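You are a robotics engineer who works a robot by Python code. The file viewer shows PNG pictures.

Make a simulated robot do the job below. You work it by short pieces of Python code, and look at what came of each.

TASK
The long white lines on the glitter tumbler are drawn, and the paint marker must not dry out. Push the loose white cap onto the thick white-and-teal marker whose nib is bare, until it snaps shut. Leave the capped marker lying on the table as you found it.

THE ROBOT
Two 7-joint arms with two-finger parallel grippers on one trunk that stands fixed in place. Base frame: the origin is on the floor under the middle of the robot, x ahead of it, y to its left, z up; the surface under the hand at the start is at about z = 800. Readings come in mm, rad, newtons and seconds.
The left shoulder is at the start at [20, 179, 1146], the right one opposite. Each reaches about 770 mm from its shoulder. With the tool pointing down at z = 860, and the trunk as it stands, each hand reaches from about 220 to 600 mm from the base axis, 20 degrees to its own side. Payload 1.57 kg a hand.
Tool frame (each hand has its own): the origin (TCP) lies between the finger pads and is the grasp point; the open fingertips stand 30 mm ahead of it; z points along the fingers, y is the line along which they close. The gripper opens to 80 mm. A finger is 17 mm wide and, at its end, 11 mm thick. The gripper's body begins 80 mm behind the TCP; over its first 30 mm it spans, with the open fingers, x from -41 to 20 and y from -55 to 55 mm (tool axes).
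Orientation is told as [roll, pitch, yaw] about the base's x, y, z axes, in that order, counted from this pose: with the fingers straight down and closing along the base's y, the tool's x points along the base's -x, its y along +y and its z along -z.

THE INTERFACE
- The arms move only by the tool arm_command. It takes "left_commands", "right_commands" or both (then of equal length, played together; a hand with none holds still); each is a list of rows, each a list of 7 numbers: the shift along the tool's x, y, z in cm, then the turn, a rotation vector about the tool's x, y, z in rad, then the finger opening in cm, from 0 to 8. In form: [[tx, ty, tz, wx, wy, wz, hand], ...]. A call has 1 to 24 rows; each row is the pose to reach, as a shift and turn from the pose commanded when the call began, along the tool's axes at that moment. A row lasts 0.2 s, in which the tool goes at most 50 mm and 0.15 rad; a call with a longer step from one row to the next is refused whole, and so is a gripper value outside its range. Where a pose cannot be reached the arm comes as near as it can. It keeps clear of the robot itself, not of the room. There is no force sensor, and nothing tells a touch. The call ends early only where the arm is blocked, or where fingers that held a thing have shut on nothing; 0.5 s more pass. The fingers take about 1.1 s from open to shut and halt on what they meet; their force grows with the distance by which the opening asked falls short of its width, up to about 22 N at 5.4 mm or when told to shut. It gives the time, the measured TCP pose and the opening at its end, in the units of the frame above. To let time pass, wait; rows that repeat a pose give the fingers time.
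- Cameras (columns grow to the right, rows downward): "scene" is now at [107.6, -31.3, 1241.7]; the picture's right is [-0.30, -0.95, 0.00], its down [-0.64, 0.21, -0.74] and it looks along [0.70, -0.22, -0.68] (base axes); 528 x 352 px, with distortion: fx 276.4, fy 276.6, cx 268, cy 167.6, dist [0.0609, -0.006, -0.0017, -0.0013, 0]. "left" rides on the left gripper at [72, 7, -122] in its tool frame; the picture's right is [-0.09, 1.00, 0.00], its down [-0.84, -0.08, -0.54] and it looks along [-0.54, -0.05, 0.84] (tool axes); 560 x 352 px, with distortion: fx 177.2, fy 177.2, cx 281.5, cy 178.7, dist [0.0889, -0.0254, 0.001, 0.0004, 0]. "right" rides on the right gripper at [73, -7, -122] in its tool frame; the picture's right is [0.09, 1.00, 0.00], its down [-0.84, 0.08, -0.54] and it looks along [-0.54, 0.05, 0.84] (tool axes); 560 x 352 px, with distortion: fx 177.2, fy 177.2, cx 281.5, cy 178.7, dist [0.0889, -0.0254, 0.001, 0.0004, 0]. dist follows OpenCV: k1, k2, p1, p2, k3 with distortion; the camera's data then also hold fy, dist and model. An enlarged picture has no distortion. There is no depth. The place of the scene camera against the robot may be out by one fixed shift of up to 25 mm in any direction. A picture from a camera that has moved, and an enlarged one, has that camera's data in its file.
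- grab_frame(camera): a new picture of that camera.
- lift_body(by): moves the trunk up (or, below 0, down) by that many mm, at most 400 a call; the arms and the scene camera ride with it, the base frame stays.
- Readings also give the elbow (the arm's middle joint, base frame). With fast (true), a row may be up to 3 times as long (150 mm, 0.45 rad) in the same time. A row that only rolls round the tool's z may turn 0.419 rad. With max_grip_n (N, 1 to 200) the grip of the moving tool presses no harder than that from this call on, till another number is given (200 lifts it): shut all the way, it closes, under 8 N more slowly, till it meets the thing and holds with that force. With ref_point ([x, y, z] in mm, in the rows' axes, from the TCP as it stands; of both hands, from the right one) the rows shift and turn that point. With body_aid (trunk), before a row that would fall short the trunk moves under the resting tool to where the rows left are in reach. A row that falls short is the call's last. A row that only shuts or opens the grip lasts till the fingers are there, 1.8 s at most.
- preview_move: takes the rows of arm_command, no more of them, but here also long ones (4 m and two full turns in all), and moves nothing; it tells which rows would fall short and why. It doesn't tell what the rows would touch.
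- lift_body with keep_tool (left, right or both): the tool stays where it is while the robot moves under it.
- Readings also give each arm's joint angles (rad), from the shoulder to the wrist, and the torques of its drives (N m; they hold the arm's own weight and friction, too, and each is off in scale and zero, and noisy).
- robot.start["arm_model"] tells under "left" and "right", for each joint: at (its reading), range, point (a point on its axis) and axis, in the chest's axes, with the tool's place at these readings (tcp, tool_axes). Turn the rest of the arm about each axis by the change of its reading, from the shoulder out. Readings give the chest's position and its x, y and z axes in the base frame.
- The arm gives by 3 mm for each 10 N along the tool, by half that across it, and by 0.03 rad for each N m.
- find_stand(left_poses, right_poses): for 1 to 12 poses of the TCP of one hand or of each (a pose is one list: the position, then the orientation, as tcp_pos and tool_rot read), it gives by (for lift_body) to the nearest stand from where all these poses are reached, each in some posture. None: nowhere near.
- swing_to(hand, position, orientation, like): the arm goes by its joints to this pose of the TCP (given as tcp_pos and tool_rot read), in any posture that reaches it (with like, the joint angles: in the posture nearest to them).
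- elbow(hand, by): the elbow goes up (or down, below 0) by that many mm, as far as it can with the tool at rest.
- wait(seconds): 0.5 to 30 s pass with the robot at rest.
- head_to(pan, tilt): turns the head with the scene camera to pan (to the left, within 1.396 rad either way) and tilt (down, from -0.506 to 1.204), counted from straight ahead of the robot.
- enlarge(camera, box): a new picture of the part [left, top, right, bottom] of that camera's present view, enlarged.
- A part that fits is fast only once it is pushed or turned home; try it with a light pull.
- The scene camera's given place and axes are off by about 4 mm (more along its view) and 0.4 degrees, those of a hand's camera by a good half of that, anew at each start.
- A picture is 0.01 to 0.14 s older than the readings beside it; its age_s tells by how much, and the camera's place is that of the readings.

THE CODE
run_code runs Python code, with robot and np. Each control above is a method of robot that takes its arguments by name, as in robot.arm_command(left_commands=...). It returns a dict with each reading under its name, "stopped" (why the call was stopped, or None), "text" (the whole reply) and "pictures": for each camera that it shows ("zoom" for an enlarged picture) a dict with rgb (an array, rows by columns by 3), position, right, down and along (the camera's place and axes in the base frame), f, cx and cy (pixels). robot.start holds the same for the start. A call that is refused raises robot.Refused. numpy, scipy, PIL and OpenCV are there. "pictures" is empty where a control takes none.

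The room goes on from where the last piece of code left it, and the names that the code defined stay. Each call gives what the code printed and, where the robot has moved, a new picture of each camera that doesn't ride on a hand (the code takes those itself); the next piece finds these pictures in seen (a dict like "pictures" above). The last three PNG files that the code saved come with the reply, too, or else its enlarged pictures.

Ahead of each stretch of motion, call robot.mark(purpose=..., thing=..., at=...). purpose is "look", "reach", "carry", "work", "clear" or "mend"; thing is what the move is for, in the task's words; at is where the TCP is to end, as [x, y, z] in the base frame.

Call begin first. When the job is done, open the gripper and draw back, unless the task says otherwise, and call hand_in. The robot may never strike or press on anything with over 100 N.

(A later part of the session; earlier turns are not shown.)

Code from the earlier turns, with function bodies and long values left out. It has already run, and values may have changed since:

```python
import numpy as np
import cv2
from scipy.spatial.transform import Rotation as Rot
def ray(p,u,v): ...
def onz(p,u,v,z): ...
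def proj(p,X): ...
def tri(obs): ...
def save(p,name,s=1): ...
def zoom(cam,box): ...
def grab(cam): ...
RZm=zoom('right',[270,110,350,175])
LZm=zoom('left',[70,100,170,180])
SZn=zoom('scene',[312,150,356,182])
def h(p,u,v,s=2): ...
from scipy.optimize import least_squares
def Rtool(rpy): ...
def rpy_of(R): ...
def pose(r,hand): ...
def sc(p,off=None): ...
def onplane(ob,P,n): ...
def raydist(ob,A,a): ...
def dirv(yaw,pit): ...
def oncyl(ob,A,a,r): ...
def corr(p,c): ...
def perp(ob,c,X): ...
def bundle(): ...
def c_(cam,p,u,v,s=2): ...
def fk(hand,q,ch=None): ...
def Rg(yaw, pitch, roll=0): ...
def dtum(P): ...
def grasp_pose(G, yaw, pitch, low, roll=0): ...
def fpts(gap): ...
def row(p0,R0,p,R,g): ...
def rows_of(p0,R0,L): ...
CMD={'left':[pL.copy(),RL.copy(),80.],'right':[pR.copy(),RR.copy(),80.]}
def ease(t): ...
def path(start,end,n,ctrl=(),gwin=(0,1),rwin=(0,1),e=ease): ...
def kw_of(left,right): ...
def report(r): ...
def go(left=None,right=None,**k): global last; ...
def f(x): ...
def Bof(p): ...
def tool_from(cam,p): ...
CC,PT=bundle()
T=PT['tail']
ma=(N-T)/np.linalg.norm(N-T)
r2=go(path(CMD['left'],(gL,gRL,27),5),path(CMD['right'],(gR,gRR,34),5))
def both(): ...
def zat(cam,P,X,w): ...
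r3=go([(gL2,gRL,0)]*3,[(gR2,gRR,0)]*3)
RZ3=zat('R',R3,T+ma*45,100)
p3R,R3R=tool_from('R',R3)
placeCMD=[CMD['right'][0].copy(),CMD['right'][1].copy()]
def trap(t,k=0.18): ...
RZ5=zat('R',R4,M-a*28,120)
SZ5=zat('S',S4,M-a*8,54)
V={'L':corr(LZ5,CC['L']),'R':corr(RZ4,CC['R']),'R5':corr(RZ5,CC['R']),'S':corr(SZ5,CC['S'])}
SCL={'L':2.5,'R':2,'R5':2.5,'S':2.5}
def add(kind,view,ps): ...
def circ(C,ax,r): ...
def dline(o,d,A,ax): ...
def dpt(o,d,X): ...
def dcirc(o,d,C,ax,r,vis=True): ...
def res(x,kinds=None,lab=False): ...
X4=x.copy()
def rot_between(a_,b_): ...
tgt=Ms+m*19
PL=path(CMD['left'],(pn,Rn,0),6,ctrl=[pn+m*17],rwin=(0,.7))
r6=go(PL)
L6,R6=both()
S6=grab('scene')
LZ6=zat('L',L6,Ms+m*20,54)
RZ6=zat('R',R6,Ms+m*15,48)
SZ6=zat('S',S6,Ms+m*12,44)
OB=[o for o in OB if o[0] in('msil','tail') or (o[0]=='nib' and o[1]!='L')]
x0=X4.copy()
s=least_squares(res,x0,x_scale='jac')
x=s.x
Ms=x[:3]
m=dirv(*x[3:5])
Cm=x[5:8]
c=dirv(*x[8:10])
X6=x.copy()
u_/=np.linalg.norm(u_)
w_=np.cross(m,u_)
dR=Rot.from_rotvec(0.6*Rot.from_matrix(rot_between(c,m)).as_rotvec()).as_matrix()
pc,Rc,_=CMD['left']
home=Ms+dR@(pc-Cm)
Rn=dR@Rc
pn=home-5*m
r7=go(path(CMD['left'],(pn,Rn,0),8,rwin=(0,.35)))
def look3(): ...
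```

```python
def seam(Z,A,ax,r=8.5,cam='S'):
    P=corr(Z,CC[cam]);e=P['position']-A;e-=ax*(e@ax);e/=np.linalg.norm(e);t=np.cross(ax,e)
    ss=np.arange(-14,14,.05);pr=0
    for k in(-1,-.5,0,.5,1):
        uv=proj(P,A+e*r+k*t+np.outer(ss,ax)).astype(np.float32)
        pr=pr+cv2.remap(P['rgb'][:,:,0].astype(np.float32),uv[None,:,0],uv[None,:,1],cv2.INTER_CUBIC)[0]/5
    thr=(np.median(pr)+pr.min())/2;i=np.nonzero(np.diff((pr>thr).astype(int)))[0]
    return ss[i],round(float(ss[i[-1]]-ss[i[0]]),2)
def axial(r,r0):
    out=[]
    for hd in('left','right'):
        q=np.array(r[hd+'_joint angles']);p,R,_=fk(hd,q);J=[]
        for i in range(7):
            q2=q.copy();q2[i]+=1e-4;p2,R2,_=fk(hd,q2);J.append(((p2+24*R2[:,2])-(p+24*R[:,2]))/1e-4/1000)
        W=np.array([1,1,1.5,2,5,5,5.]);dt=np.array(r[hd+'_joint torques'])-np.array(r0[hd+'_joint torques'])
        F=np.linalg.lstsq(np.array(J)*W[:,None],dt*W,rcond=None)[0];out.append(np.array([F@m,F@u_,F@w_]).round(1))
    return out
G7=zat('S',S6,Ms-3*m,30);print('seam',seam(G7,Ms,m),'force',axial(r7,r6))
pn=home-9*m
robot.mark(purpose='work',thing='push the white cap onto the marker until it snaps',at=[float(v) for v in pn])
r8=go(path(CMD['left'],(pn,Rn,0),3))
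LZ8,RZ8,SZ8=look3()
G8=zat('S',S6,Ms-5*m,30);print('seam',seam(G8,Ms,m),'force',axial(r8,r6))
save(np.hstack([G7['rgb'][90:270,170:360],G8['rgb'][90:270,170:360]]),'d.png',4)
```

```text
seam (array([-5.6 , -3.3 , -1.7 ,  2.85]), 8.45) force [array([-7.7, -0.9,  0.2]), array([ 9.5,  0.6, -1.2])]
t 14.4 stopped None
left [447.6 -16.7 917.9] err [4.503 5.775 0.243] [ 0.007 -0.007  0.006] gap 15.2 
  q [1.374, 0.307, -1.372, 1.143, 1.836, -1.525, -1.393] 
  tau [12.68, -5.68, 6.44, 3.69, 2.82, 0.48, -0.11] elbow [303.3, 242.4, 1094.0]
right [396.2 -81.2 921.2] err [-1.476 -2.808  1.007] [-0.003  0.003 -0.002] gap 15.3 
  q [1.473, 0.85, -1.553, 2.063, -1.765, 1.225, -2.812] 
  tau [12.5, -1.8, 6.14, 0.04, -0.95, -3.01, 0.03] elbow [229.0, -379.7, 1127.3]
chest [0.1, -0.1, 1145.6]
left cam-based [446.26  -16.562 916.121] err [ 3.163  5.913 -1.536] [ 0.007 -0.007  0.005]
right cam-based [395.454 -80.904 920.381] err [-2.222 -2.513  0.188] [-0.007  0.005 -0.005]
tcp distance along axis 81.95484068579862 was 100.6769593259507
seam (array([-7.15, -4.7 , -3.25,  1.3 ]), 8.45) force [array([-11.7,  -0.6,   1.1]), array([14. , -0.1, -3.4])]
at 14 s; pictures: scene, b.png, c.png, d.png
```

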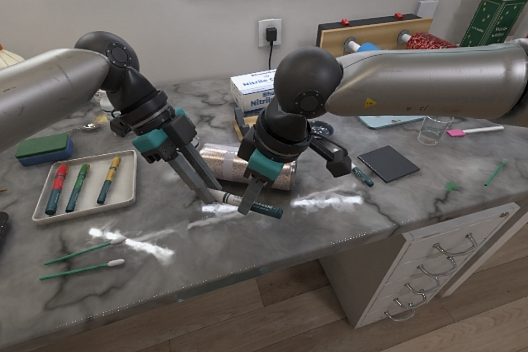

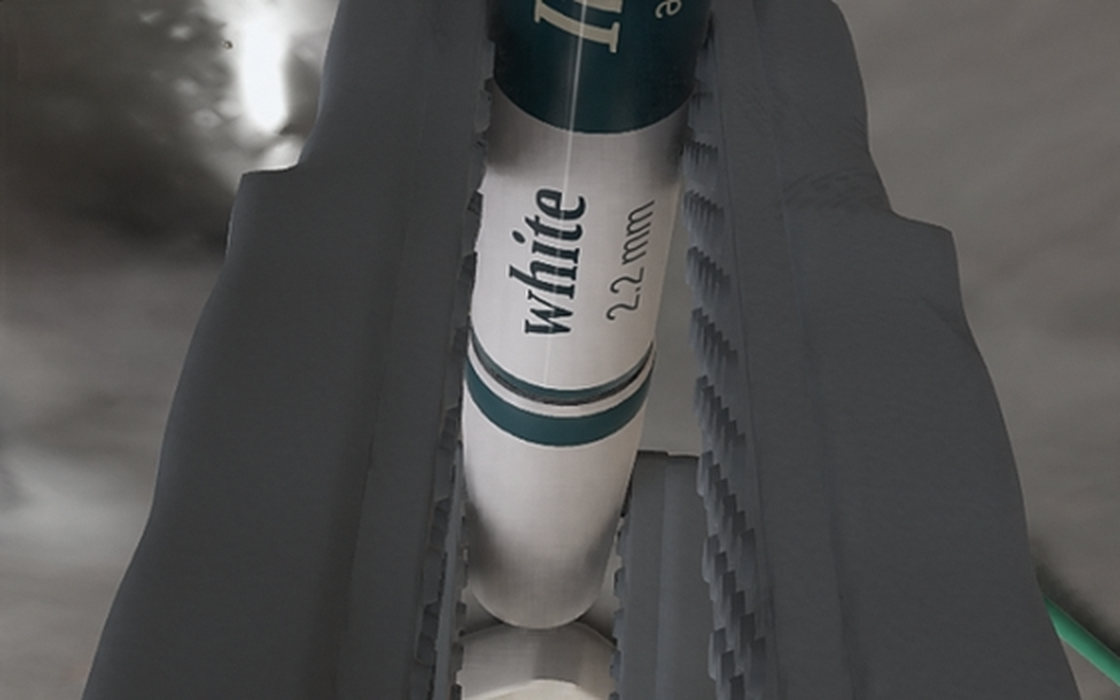

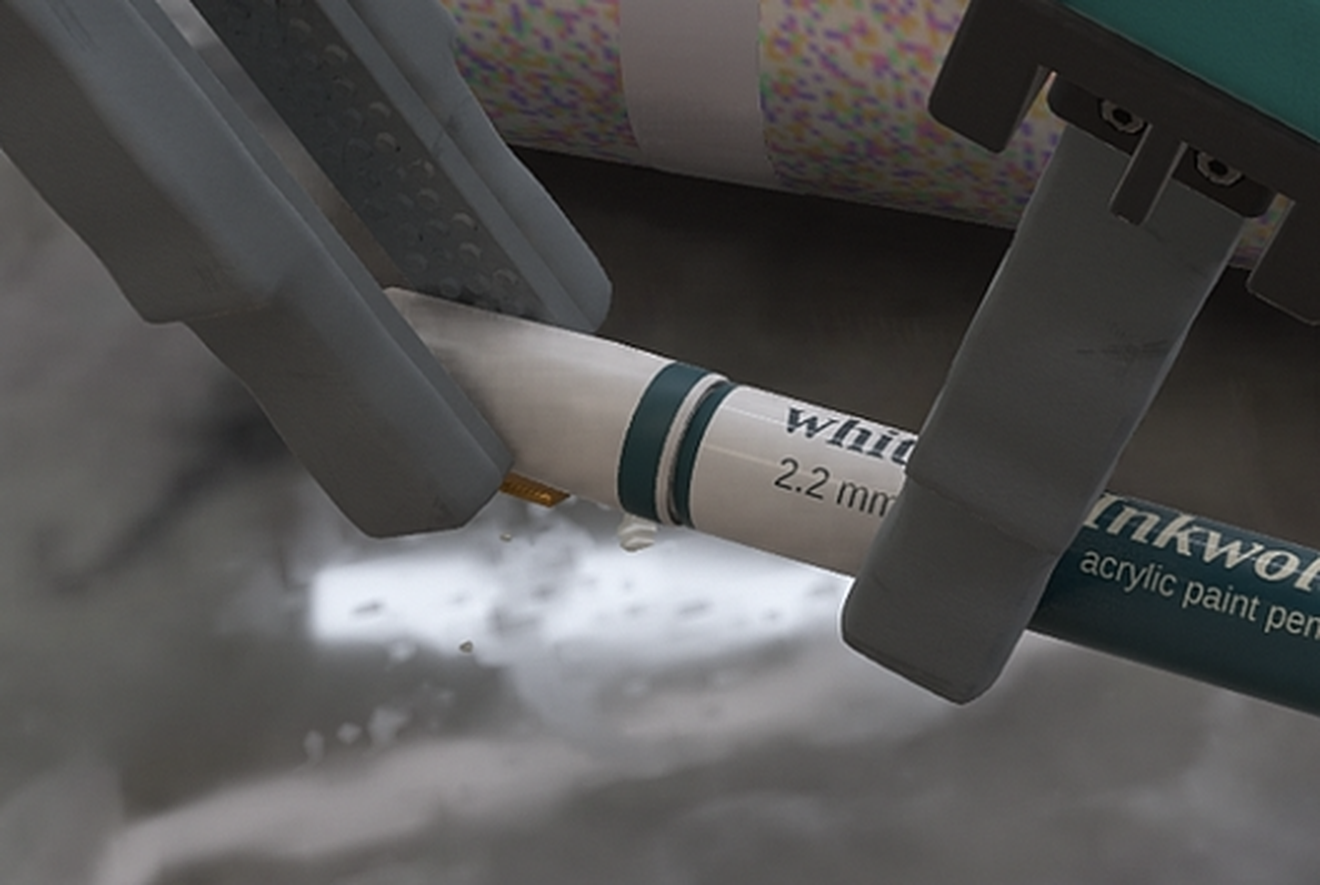

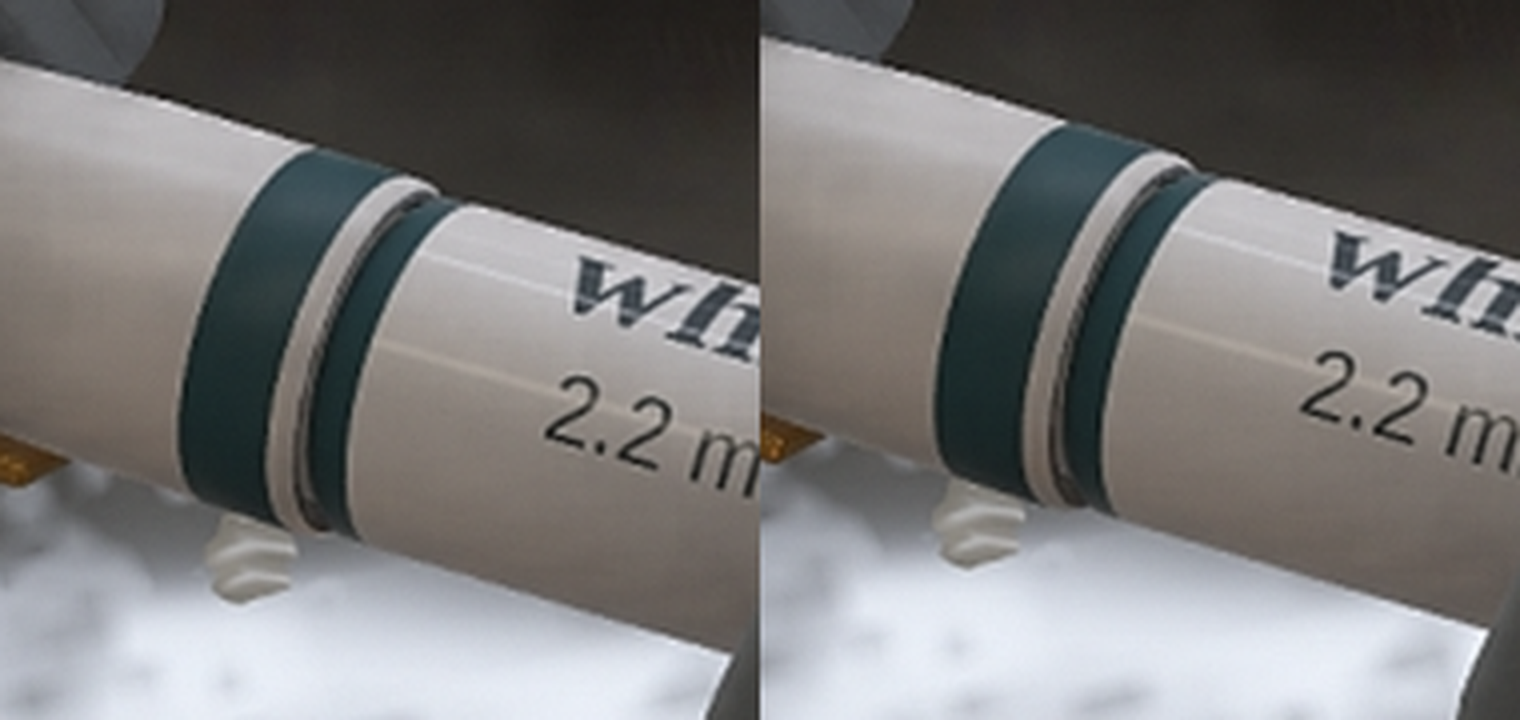

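```python
oa=onz(*c_('R',RZm,238,82),806.3);ob_=onz(*c_('R',RZm,272,660),806.3);oax=(ob_-oa)/np.linalg.norm(ob_-oa)
oc=onz(*c_('R',RZm,263,510),806.3)
print(seam(RZm,oc,oax,6.5,'R'),seam(SZn,oc,oax,6.5,'S'),seam(LZm,oc,oax,6.5,'L'))
print('ours',seam(RZ8,Ms-4*m,m,8.5,'R'),seam(G8,Ms,m))
GO=zat('S',S6,oc,30)
u,v=proj(corr(SZn,CC['S']),oc)[0].astype(int)
save(np.hstack([SZn['rgb'][max(v-90,0):max(v-90,0)+180,u-95:u+95],G8['rgb'][90:270,170:360]]),'d.png',4)
```

```text
(array([-4.9 , -2.25, -0.8 ,  3.7 ]), 8.6) (array([-6.05, -3.9 , -3.75, -3.35, -1.8 ,  2.75]), 8.8) (array([-5.85, -3.4 , -1.8 ,  2.65]), 8.5)
ours (array([-13.25, -12.4 , -11.05, -10.2 ,  -1.95,   0.45,   2.2 ,   6.9 ]), 20.15) (array([-7.15, -4.7 , -3.25,  1.3 ]), 8.45)
at 14 s; pictures: d.png
```

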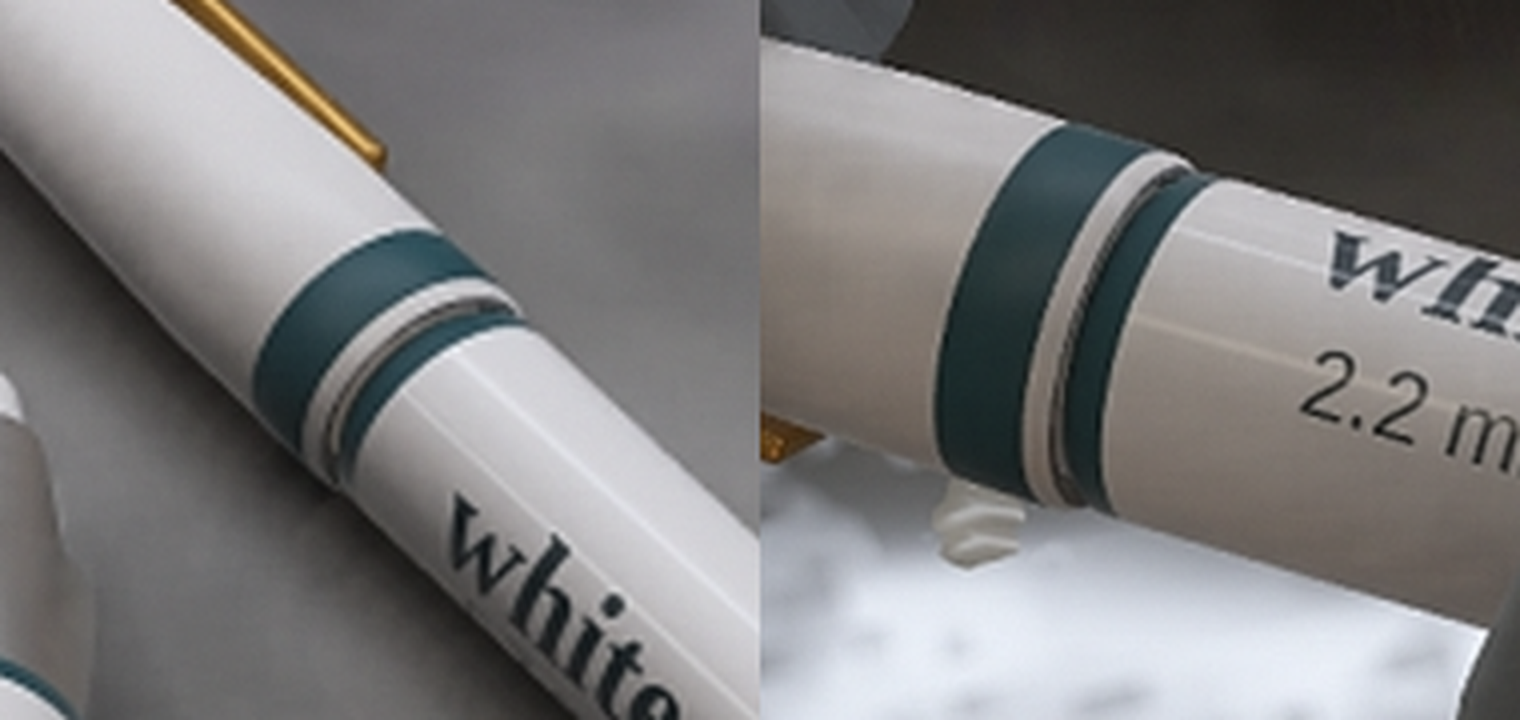

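```python
pn=home+3.8*m
robot.mark(purpose='work',thing='light pull on the white cap to check that it has snapped',at=[float(v) for v in pn])
r9=go(path(CMD['left'],(pn,Rn,0),5))
LZ9,RZ9,SZ9=look3()
G9=zat('S',S6,Ms,30);print('seam',seam(G9,Ms,m),'force',axial(r9,r6))
save(np.hstack([G8['rgb'][90:270,170:360],G9['rgb'][90:270,170:360]]),'d.png',4)
```

```text
t 15.7 stopped None
left [450.6 -11.6 917.6] err [-0.374  0.786 -0.132] [-0.004  0.001  0.001] gap 15.2 
  q [1.372, 0.305, -1.363, 1.108, 1.847, -1.539, -1.429] 
  tau [15.23, 0.33, 5.05, -0.72, -0.17, 0.02, -0.2] elbow [302.2, 242.6, 1095.7]
right [399.6 -78.2 922.8] err [1.924 0.192 2.607] [ 0.004 -0.004 -0.004] gap 15.3 
  q [1.471, 0.841, -1.552, 2.056, -1.772, 1.216, -2.806] 
  tau [10.78, 0.86, 4.29, 0.59, 0.07, 0.06, -0.01] elbow [235.5, -377.4, 1123.8]
chest [0.1, -0.1, 1145.6]
left cam-based [449.175 -10.981 916.789] err [-1.799  1.405 -0.943] [-0.007  0.001 -0.002]
right cam-based [398.476 -77.132 922.513] err [0.8   1.259 2.32 ] [ 0.001 -0.006 -0.004]
tcp distance along axis 83.30639151766337 was 100.6769593259507
seam (array([-1.8 ,  0.45,  0.7 ,  1.  ,  2.35,  6.95]), 8.75) force [array([ 2.8, -0.6,  0.2]), array([-1.5,  0.2,  0. ])]
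at 16 s; pictures: scene, b.png, c.png, d.png
```

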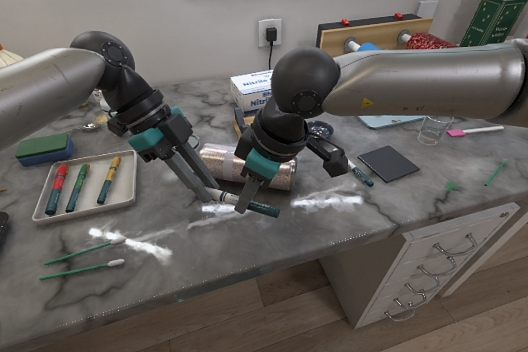

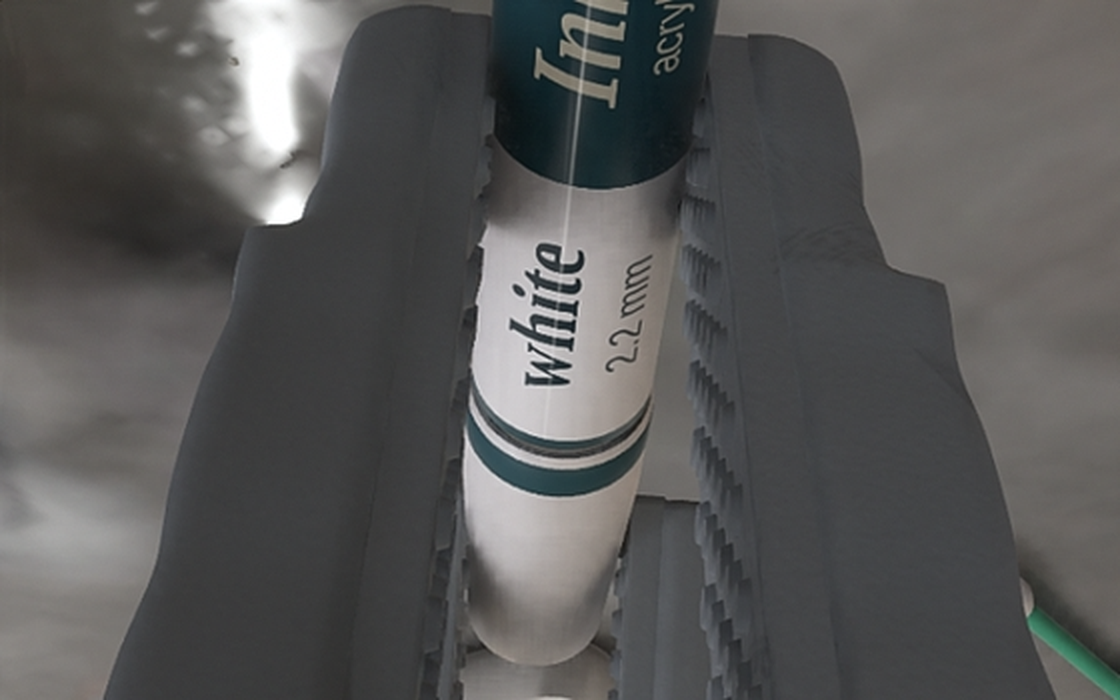

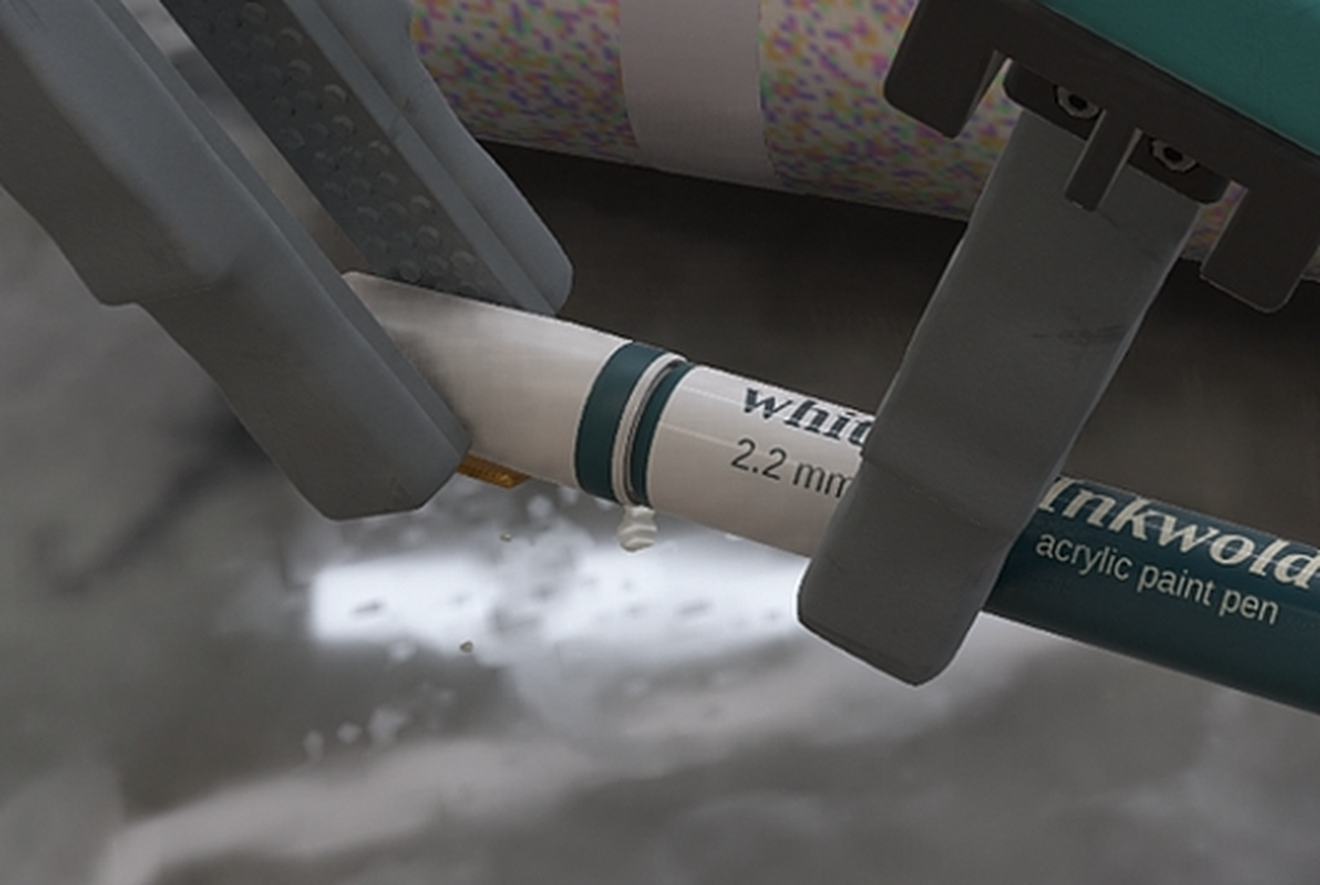

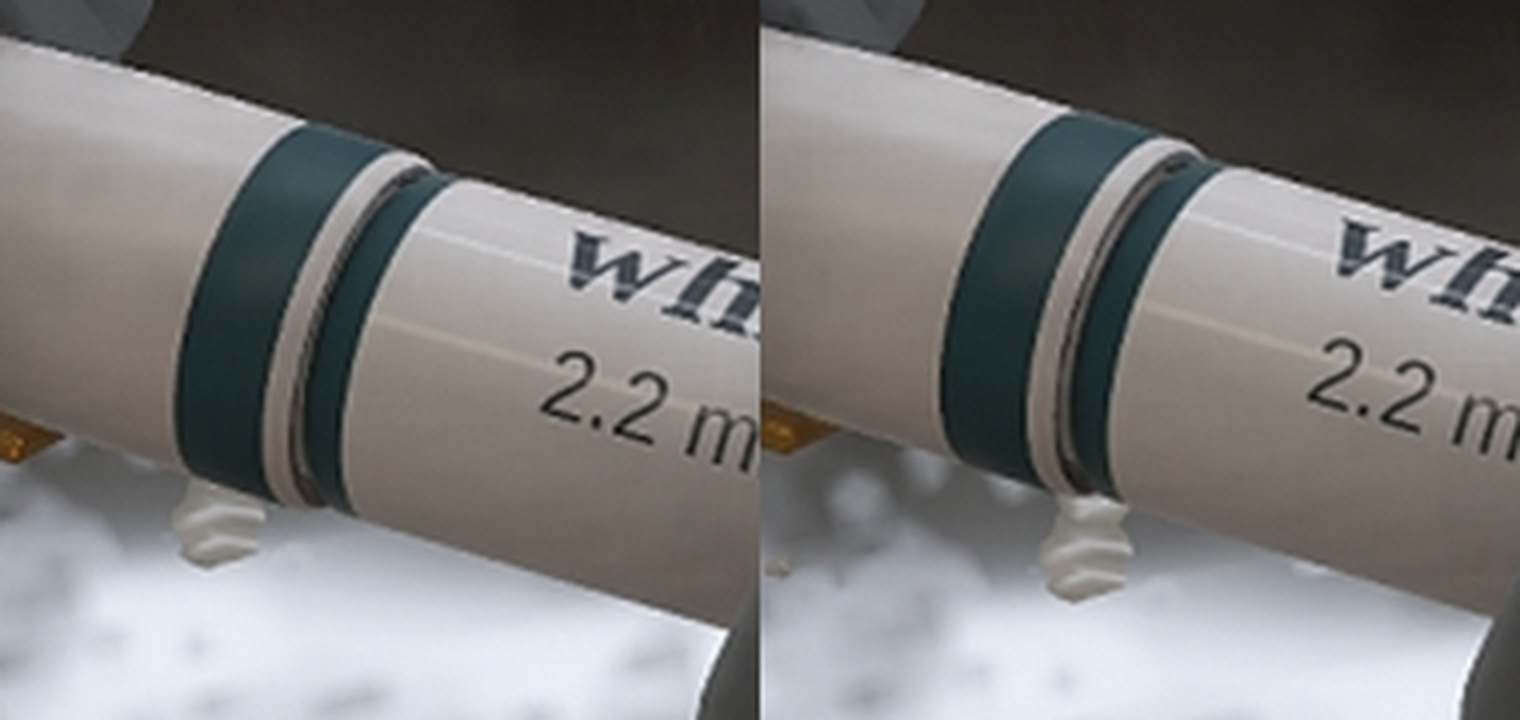

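```python
pn=home+5.8*m
robot.mark(purpose='work',thing='light pull on the white cap to check that it has snapped',at=[float(v) for v in pn])
r10=go(path(CMD['left'],(pn,Rn,0),2))
LZ10,RZ10,SZ10=look3()
G10=zat('S',S6,Ms,30);print('seam',seam(G10,Ms,m),'force',axial(r10,r6))
save(np.hstack([G9['rgb'][90:270,170:360],G10['rgb'][90:270,170:360]]),'d.png',4)
```

```text
t 16.1 stopped None
left [450.7 -11.7 918.1] err [-1.505 -0.89   0.356] [-0.006  0.002 -0.001] gap 15.2 
  q [1.372, 0.304, -1.361, 1.101, 1.847, -1.543, -1.435] 
  tau [14.92, 2.41, 5.05, -1.13, -0.49, -0.05, -0.23] elbow [302.2, 242.6, 1095.7]
right [400.1 -77.8 922.9] err [2.424 0.592 2.707] [ 0.005 -0.005 -0.004] gap 15.3 
  q [1.471, 0.84, -1.552, 2.056, -1.773, 1.215, -2.806] 
  tau [10.34, 1.69, 4.05, 1.02, 0.19, 0.56, -0.08] elbow [235.5, -377.4, 1123.8]
chest [0.1, -0.1, 1145.6]
left cam-based [448.816 -11.621 918.202] err [-3.389 -0.811  0.458] [-0.007  0.003 -0.003]
right cam-based [399.045 -76.095 920.628] err [1.368 2.296 0.435] [ 0.002 -0.006 -0.004]
tcp distance along axis 81.43361102890417 was 100.6769593259507
seam (array([-1.2 ,  1.05,  1.3 ,  1.55,  3.  ,  7.55]), 8.75) force [array([ 4.8, -0.3,  0.3]), array([-4.3,  0.4,  0.9])]
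at 16 s; pictures: scene, b.png, c.png, d.png
```

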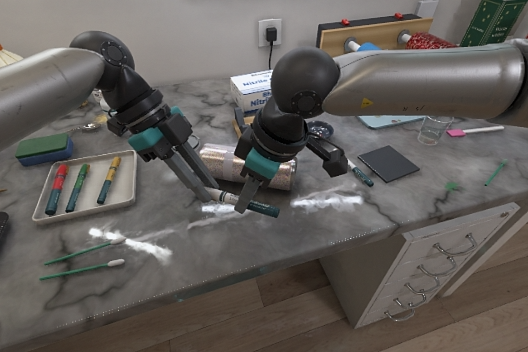

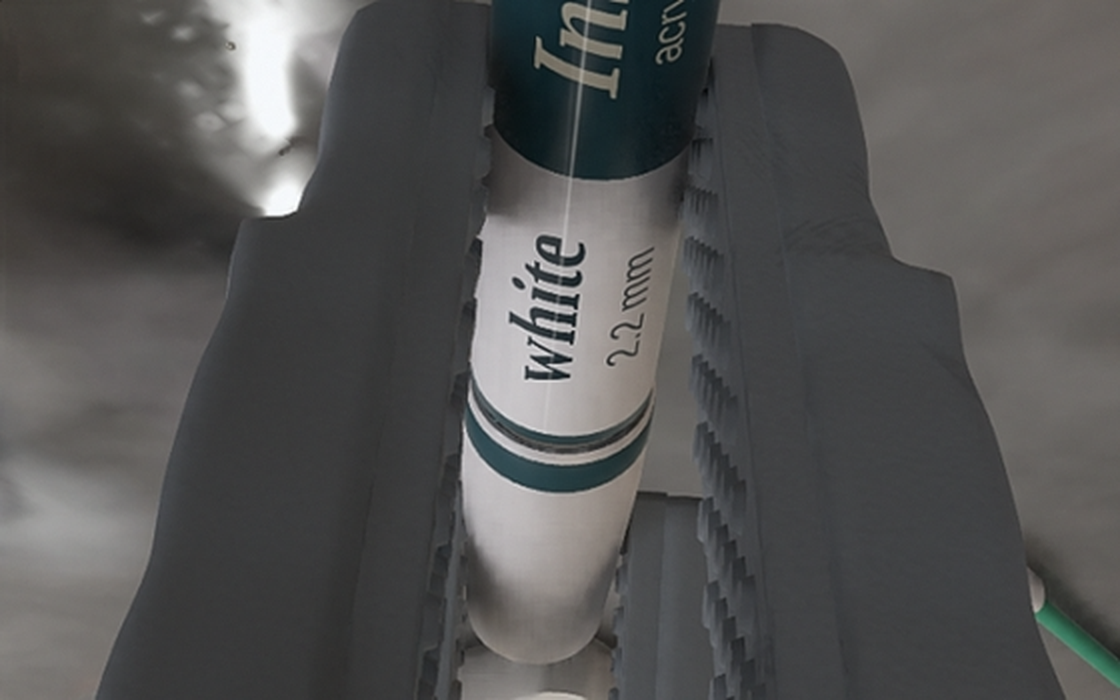

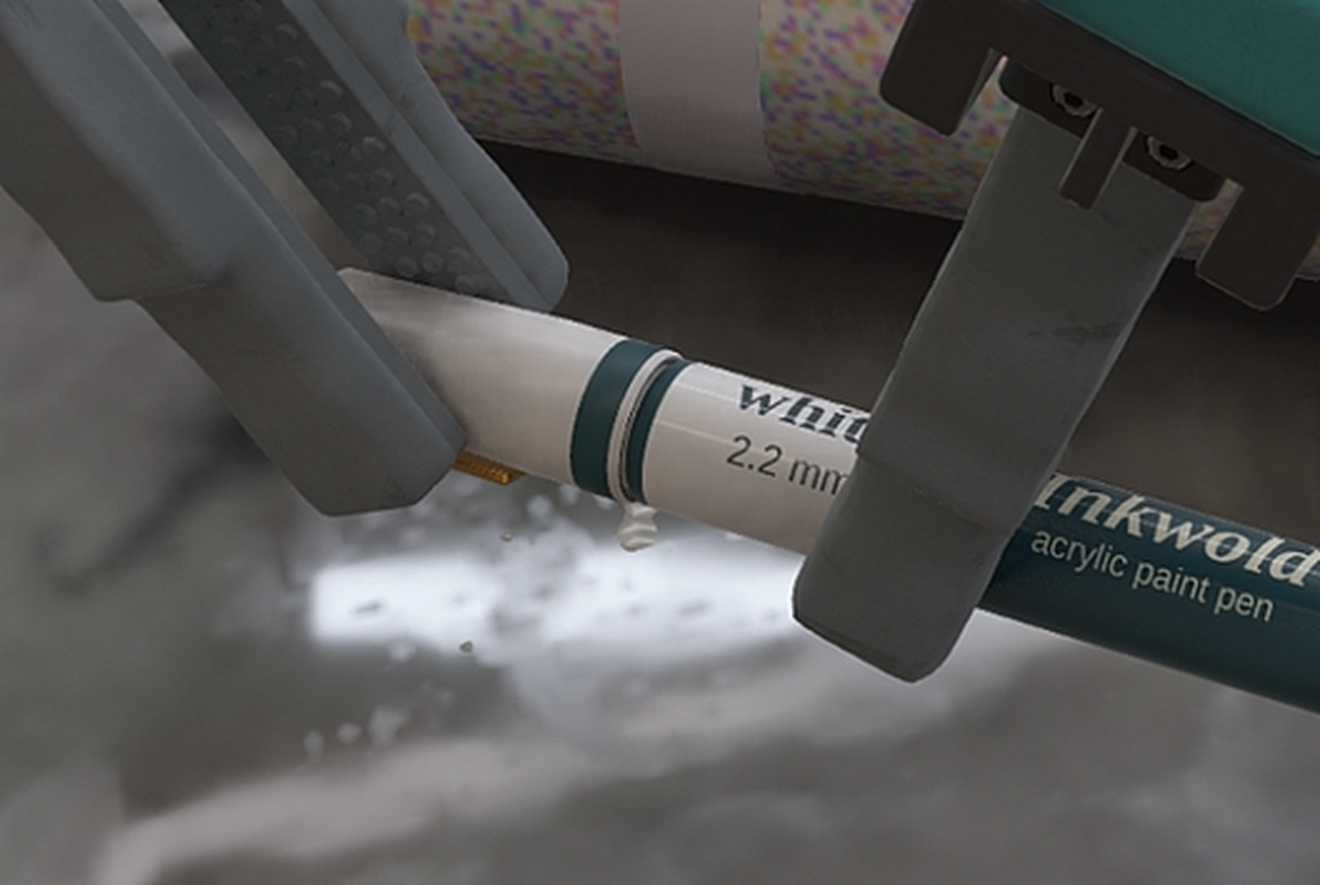

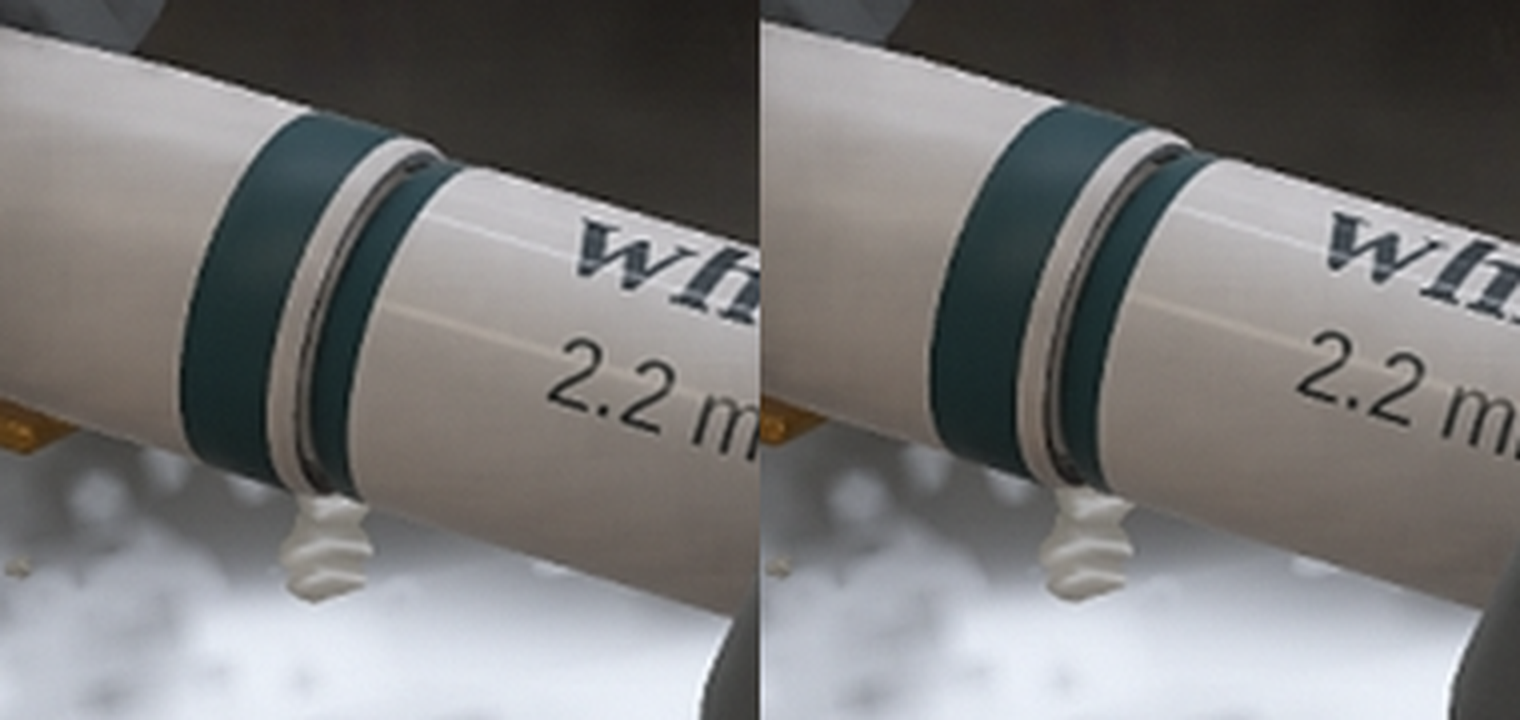

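```python
Cm6=X6[5:8];c6=dirv(*X6[8:10])
for u,v in[(558,55),(624,19)]:
    o,d=ray(*c_('L',LZ6,u,v,2.5));o=o+X6[10:13];P0=Cm6+c6*39.8;X=o+d*((P0-o)@c6)/(d@c6)-P0
    print('clip corner',X@u_,X@w_,np.linalg.norm(X),np.degrees(np.arctan2(X@w_,X@u_)))
ms=np.cross([0,0,1],ma);ms/=np.linalg.norm(ms);mh=np.cross(ms,[0,0,1])
for sh in [(0,0),(-8,3),(-10,4),(-12,5)]:
    e=T+mh*(136.3+sh[0])+ms*(sh[1]-7.3);v=e-oa;print(sh,np.linalg.norm(np.cross(v,oax))-7)
RZ11=zoom('right',[160,40,400,190]);R11=grab('right')
RZ11=zat('R',R11,Ms-m*40,120);save(RZ11,'a.png',2.5)
def camray(p,u,v,s): o,d=ray(*h(p,u,v,s));return Bof(p).T@d
print('tail ray before',camray(RZ5,752,33,2.5),camray(RZ3,598,57,2))
d=Bof(RZ11)@camray(RZ5,752,33,2.5);print('expected tail px',(proj(RZ11,RZ11['position']+100*d)[0]+.5)*2.5-.5)
```

```text
clip corner 7.738866279665679 -7.1649210715459635 10.54756371046168 -42.79462793189249
clip corner 3.1263071304344816 -9.809081706471613 10.297674825107114 -72.3221094560186
(0, 0) 1.8591061098991801
(-8, 3) 9.302500259692984
(-10, 4) 11.36270843861534
(-12, 5) 13.425624165865756
tail ray before [ 0.027 -0.434  0.901] [ 0.027 -0.435  0.9  ]
expected tail px [740.626  99.677]
at 16 s; pictures: a.png
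```

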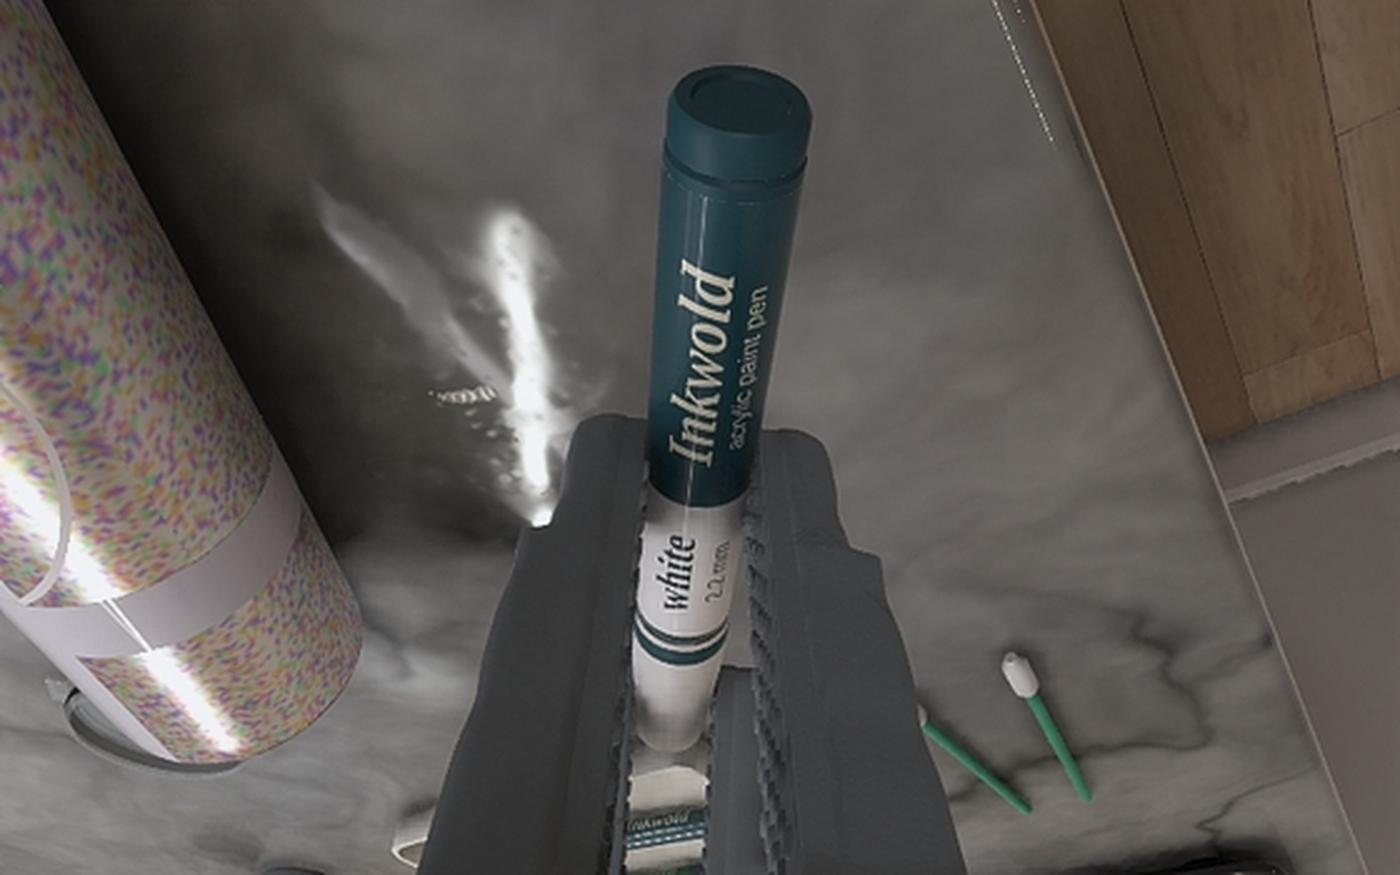

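```python
outL=home+2*m-85*Rn[:,2]+[-10,25,10]
robot.mark(purpose='clear',thing='white cap, now snapped on',at=[float(v) for v in outL])
r11=go([(home+2.5*m,Rn,28),(home+2*m,Rn,40)])
assert r11['left_finger_gap']>28
r12=go(path(CMD['left'],(outL,Rn,80),5,ctrl=[home-50*Rn[:,2]],gwin=(0,.8)))
Gp=T+ma*61
dRp=Rot.from_rotvec(mh*np.radians(4)).as_matrix()@Rot.from_rotvec(-ms*np.radians(0.4)).as_matrix()
pP=Gp+dRp@(placeCMD[0]-Gp)-9*mh+4*ms+[0,0,1.2];RP=dRp@placeCMD[1]
pr0=CMD['right'][0]
PR=path(CMD['right'],(pP,RP,0),20,ctrl=[pr0+[-15,-110,5],pP+[-12,8,105]],rwin=(0,.85))
mkP=np.array([R3R.T@(T+ma*s-p3R) for s in range(0,139,6)])
print([int(min(dtum(fpts(16)@R.T+p).min(),dtum(mkP@R.T+p).min()-10)) for p,R,g in PR]);print([int(p[2]-pP[2]) for p,R,g in PR], RP[:,1])
pv=robot.preview_move(**kw_of(None,PR));print(pv['text'])
G12=zat('S',S6,Ms-15*m,54);print(seam(G12,Ms,m));save(G12,'a.png',2)
```

```text
t 16.8 stopped None
left [451.6 -12.9 917.6] err [ 1.734  0.905 -0.121] [-0.002  0.001  0.001] gap 40.3 
  q [1.374, 0.3, -1.363, 1.103, 1.843, -1.543, -1.428] 
  tau [14.22, 0.04, 5.48, 0.17, 0.39, 0.07, -0.14] elbow [301.6, 238.1, 1094.4]
right [399.1 -78.3 920.8] err [1.424 0.092 0.607] [ 0.003 -0.005 -0.002] gap 15.3 
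  q [1.471, 0.845, -1.552, 2.059, -1.77, 1.216, -2.81] 
  tau [10.69, 1.73, 4.43, 1.02, -0.17, -0.33, 0.04] elbow [232.3, -379.0, 1124.8]
chest [0.1, -0.0, 1145.6]
t 18.2 stopped None
left [ 464.2   45.6 1001.3] err [-0.567  1.041 -0.528] [-0.001 -0.001  0.002] gap 79.8 
  q [1.522, 0.405, -1.312, 1.08, 1.936, -1.724, -1.463] 
  tau [14.16, -0.52, 5.14, -0.23, 0.34, -0.01, -0.1] elbow [297.3, 267.2, 1138.0]
right [399.1 -78.5 920.7] err [ 1.424 -0.108  0.507] [ 0.003 -0.005 -0.002] gap 15.3 
  q [1.471, 0.845, -1.552, 2.059, -1.77, 1.216, -2.81] 
  tau [11.39, 0.62, 4.56, 0.6, -0.08, -0.3, 0.01] elbow [232.3, -379.0, 1124.8]
chest [0.1, -0.1, 1145.3]
[104, 98, 89, 77, 64, 48, 34, 22, 15, 14, 24, 37, 41, 46, 48, 49, 50, 50, 50, 50]
[87, 88, 88, 89, 90, 90, 90, 90, 88, 85, 79, 72, 63, 52, 41, 29, 17, 8, 2, 0] [0.543 0.837 0.07 ]
every row is in reach
(array([-2.7 , -0.35,  1.4 ,  5.95]), 8.65)
at 18 s; pictures: scene, a.png
```

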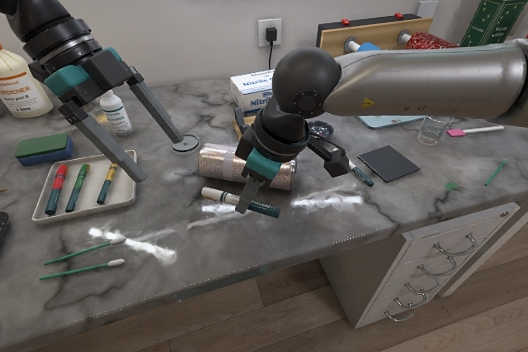

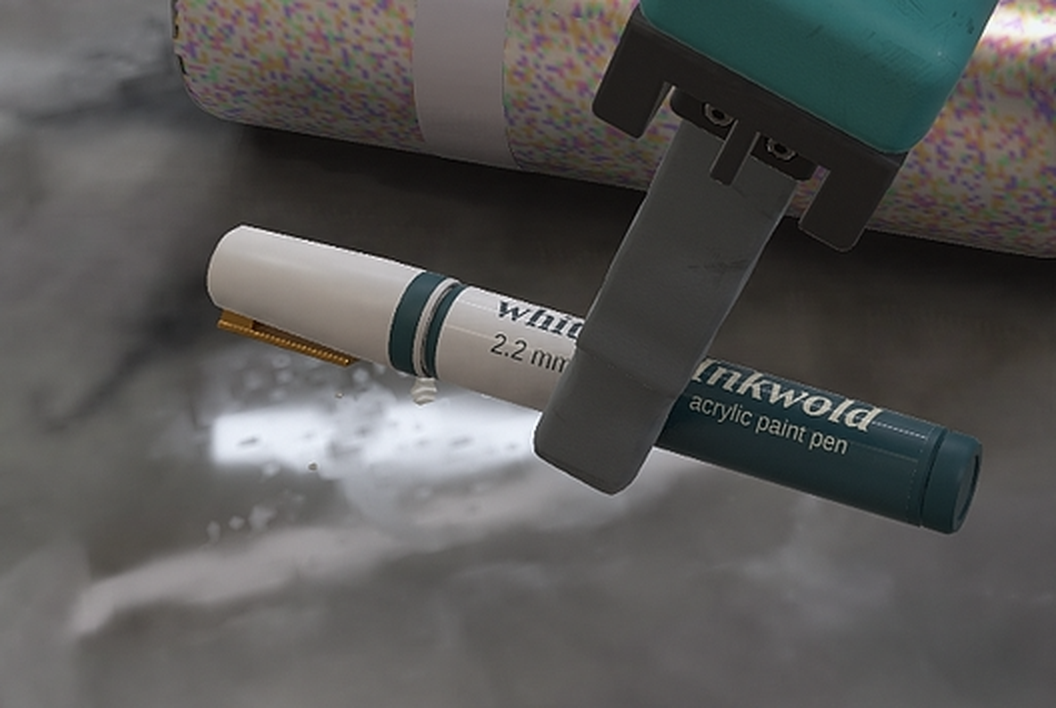

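```python
PR=path(CMD['right'],(pP,RP,0),19,ctrl=[pr0+[-25,-115,15],pP+[-15,5,120]],rwin=(0,.85))
print([int(min(dtum(fpts(16)@R.T+p).min(),dtum(mkP@R.T+p).min()-10)) for p,R,g in PR])
pv=robot.preview_move(**kw_of(None,PR));print(pv['text'])
if 'every row' in pv['text']:
    robot.mark(purpose='carry',thing='capped marker back to its place on the table',at=[float(v) for v in pP])
    r13=go(None,PR)
    L13,R13=both();S13=grab('scene')
    RZ13=zat('R',R13,T+ma*45,110);SZ13=zat('S',S13,T+ma*55,44);LZ13=zat('L',L13,T+ma*55,48)
    save(RZ13,'a.png',2);save(SZ13,'b.png',2);save(LZ13,'c.png',2)
    for r in (r2,r3,r13):
        p,R,_=fk('right',r['right_joint angles']);print(p+R@[2,0,25])
```

```text
[104, 98, 89, 78, 64, 50, 37, 27, 23, 28, 40, 45, 48, 51, 50, 50, 50, 50, 50]
every row is in reach
t 22.3 stopped None
left [ 464.1   45.3 1001. ] err [-0.667  0.741 -0.828] [-0.001 -0.001  0.002] gap 79.8 
  q [1.522, 0.403, -1.312, 1.08, 1.934, -1.724, -1.463] 
  tau [14.25, 0.12, 4.95, 0.07, 0.33, 0.09, -0.15] elbow [298.5, 269.7, 1139.5]
right [ 477.8 -281.9  834.8] err [ 1.196 -0.689  2.221] [-0.002 -0.006 -0.009] gap 15.3 
  q [1.288, 0.991, -1.581, 1.705, -2.117, 1.208, -1.707] 
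  tau [10.13, 3.57, 4.04, 1.05, -0.34, -0.11, -0.04] elbow [193.1, -407.7, 1090.7]
chest [-0.0, 0.1, 1145.3]
left cam-based [ 463.349   46.868 1001.192] err [-1.419  2.308 -0.636] [-0.003 -0.002  0.001]
right cam-based [ 477.996 -280.873  833.092] err [1.392 0.338 0.513] [ 0.    -0.004 -0.006]
[ 489.429 -292.274  809.495]
[ 489.292 -292.067  807.819]
[ 484.605 -284.357  809.564]
at 22 s; pictures: scene, a.png, b.png, c.png
```

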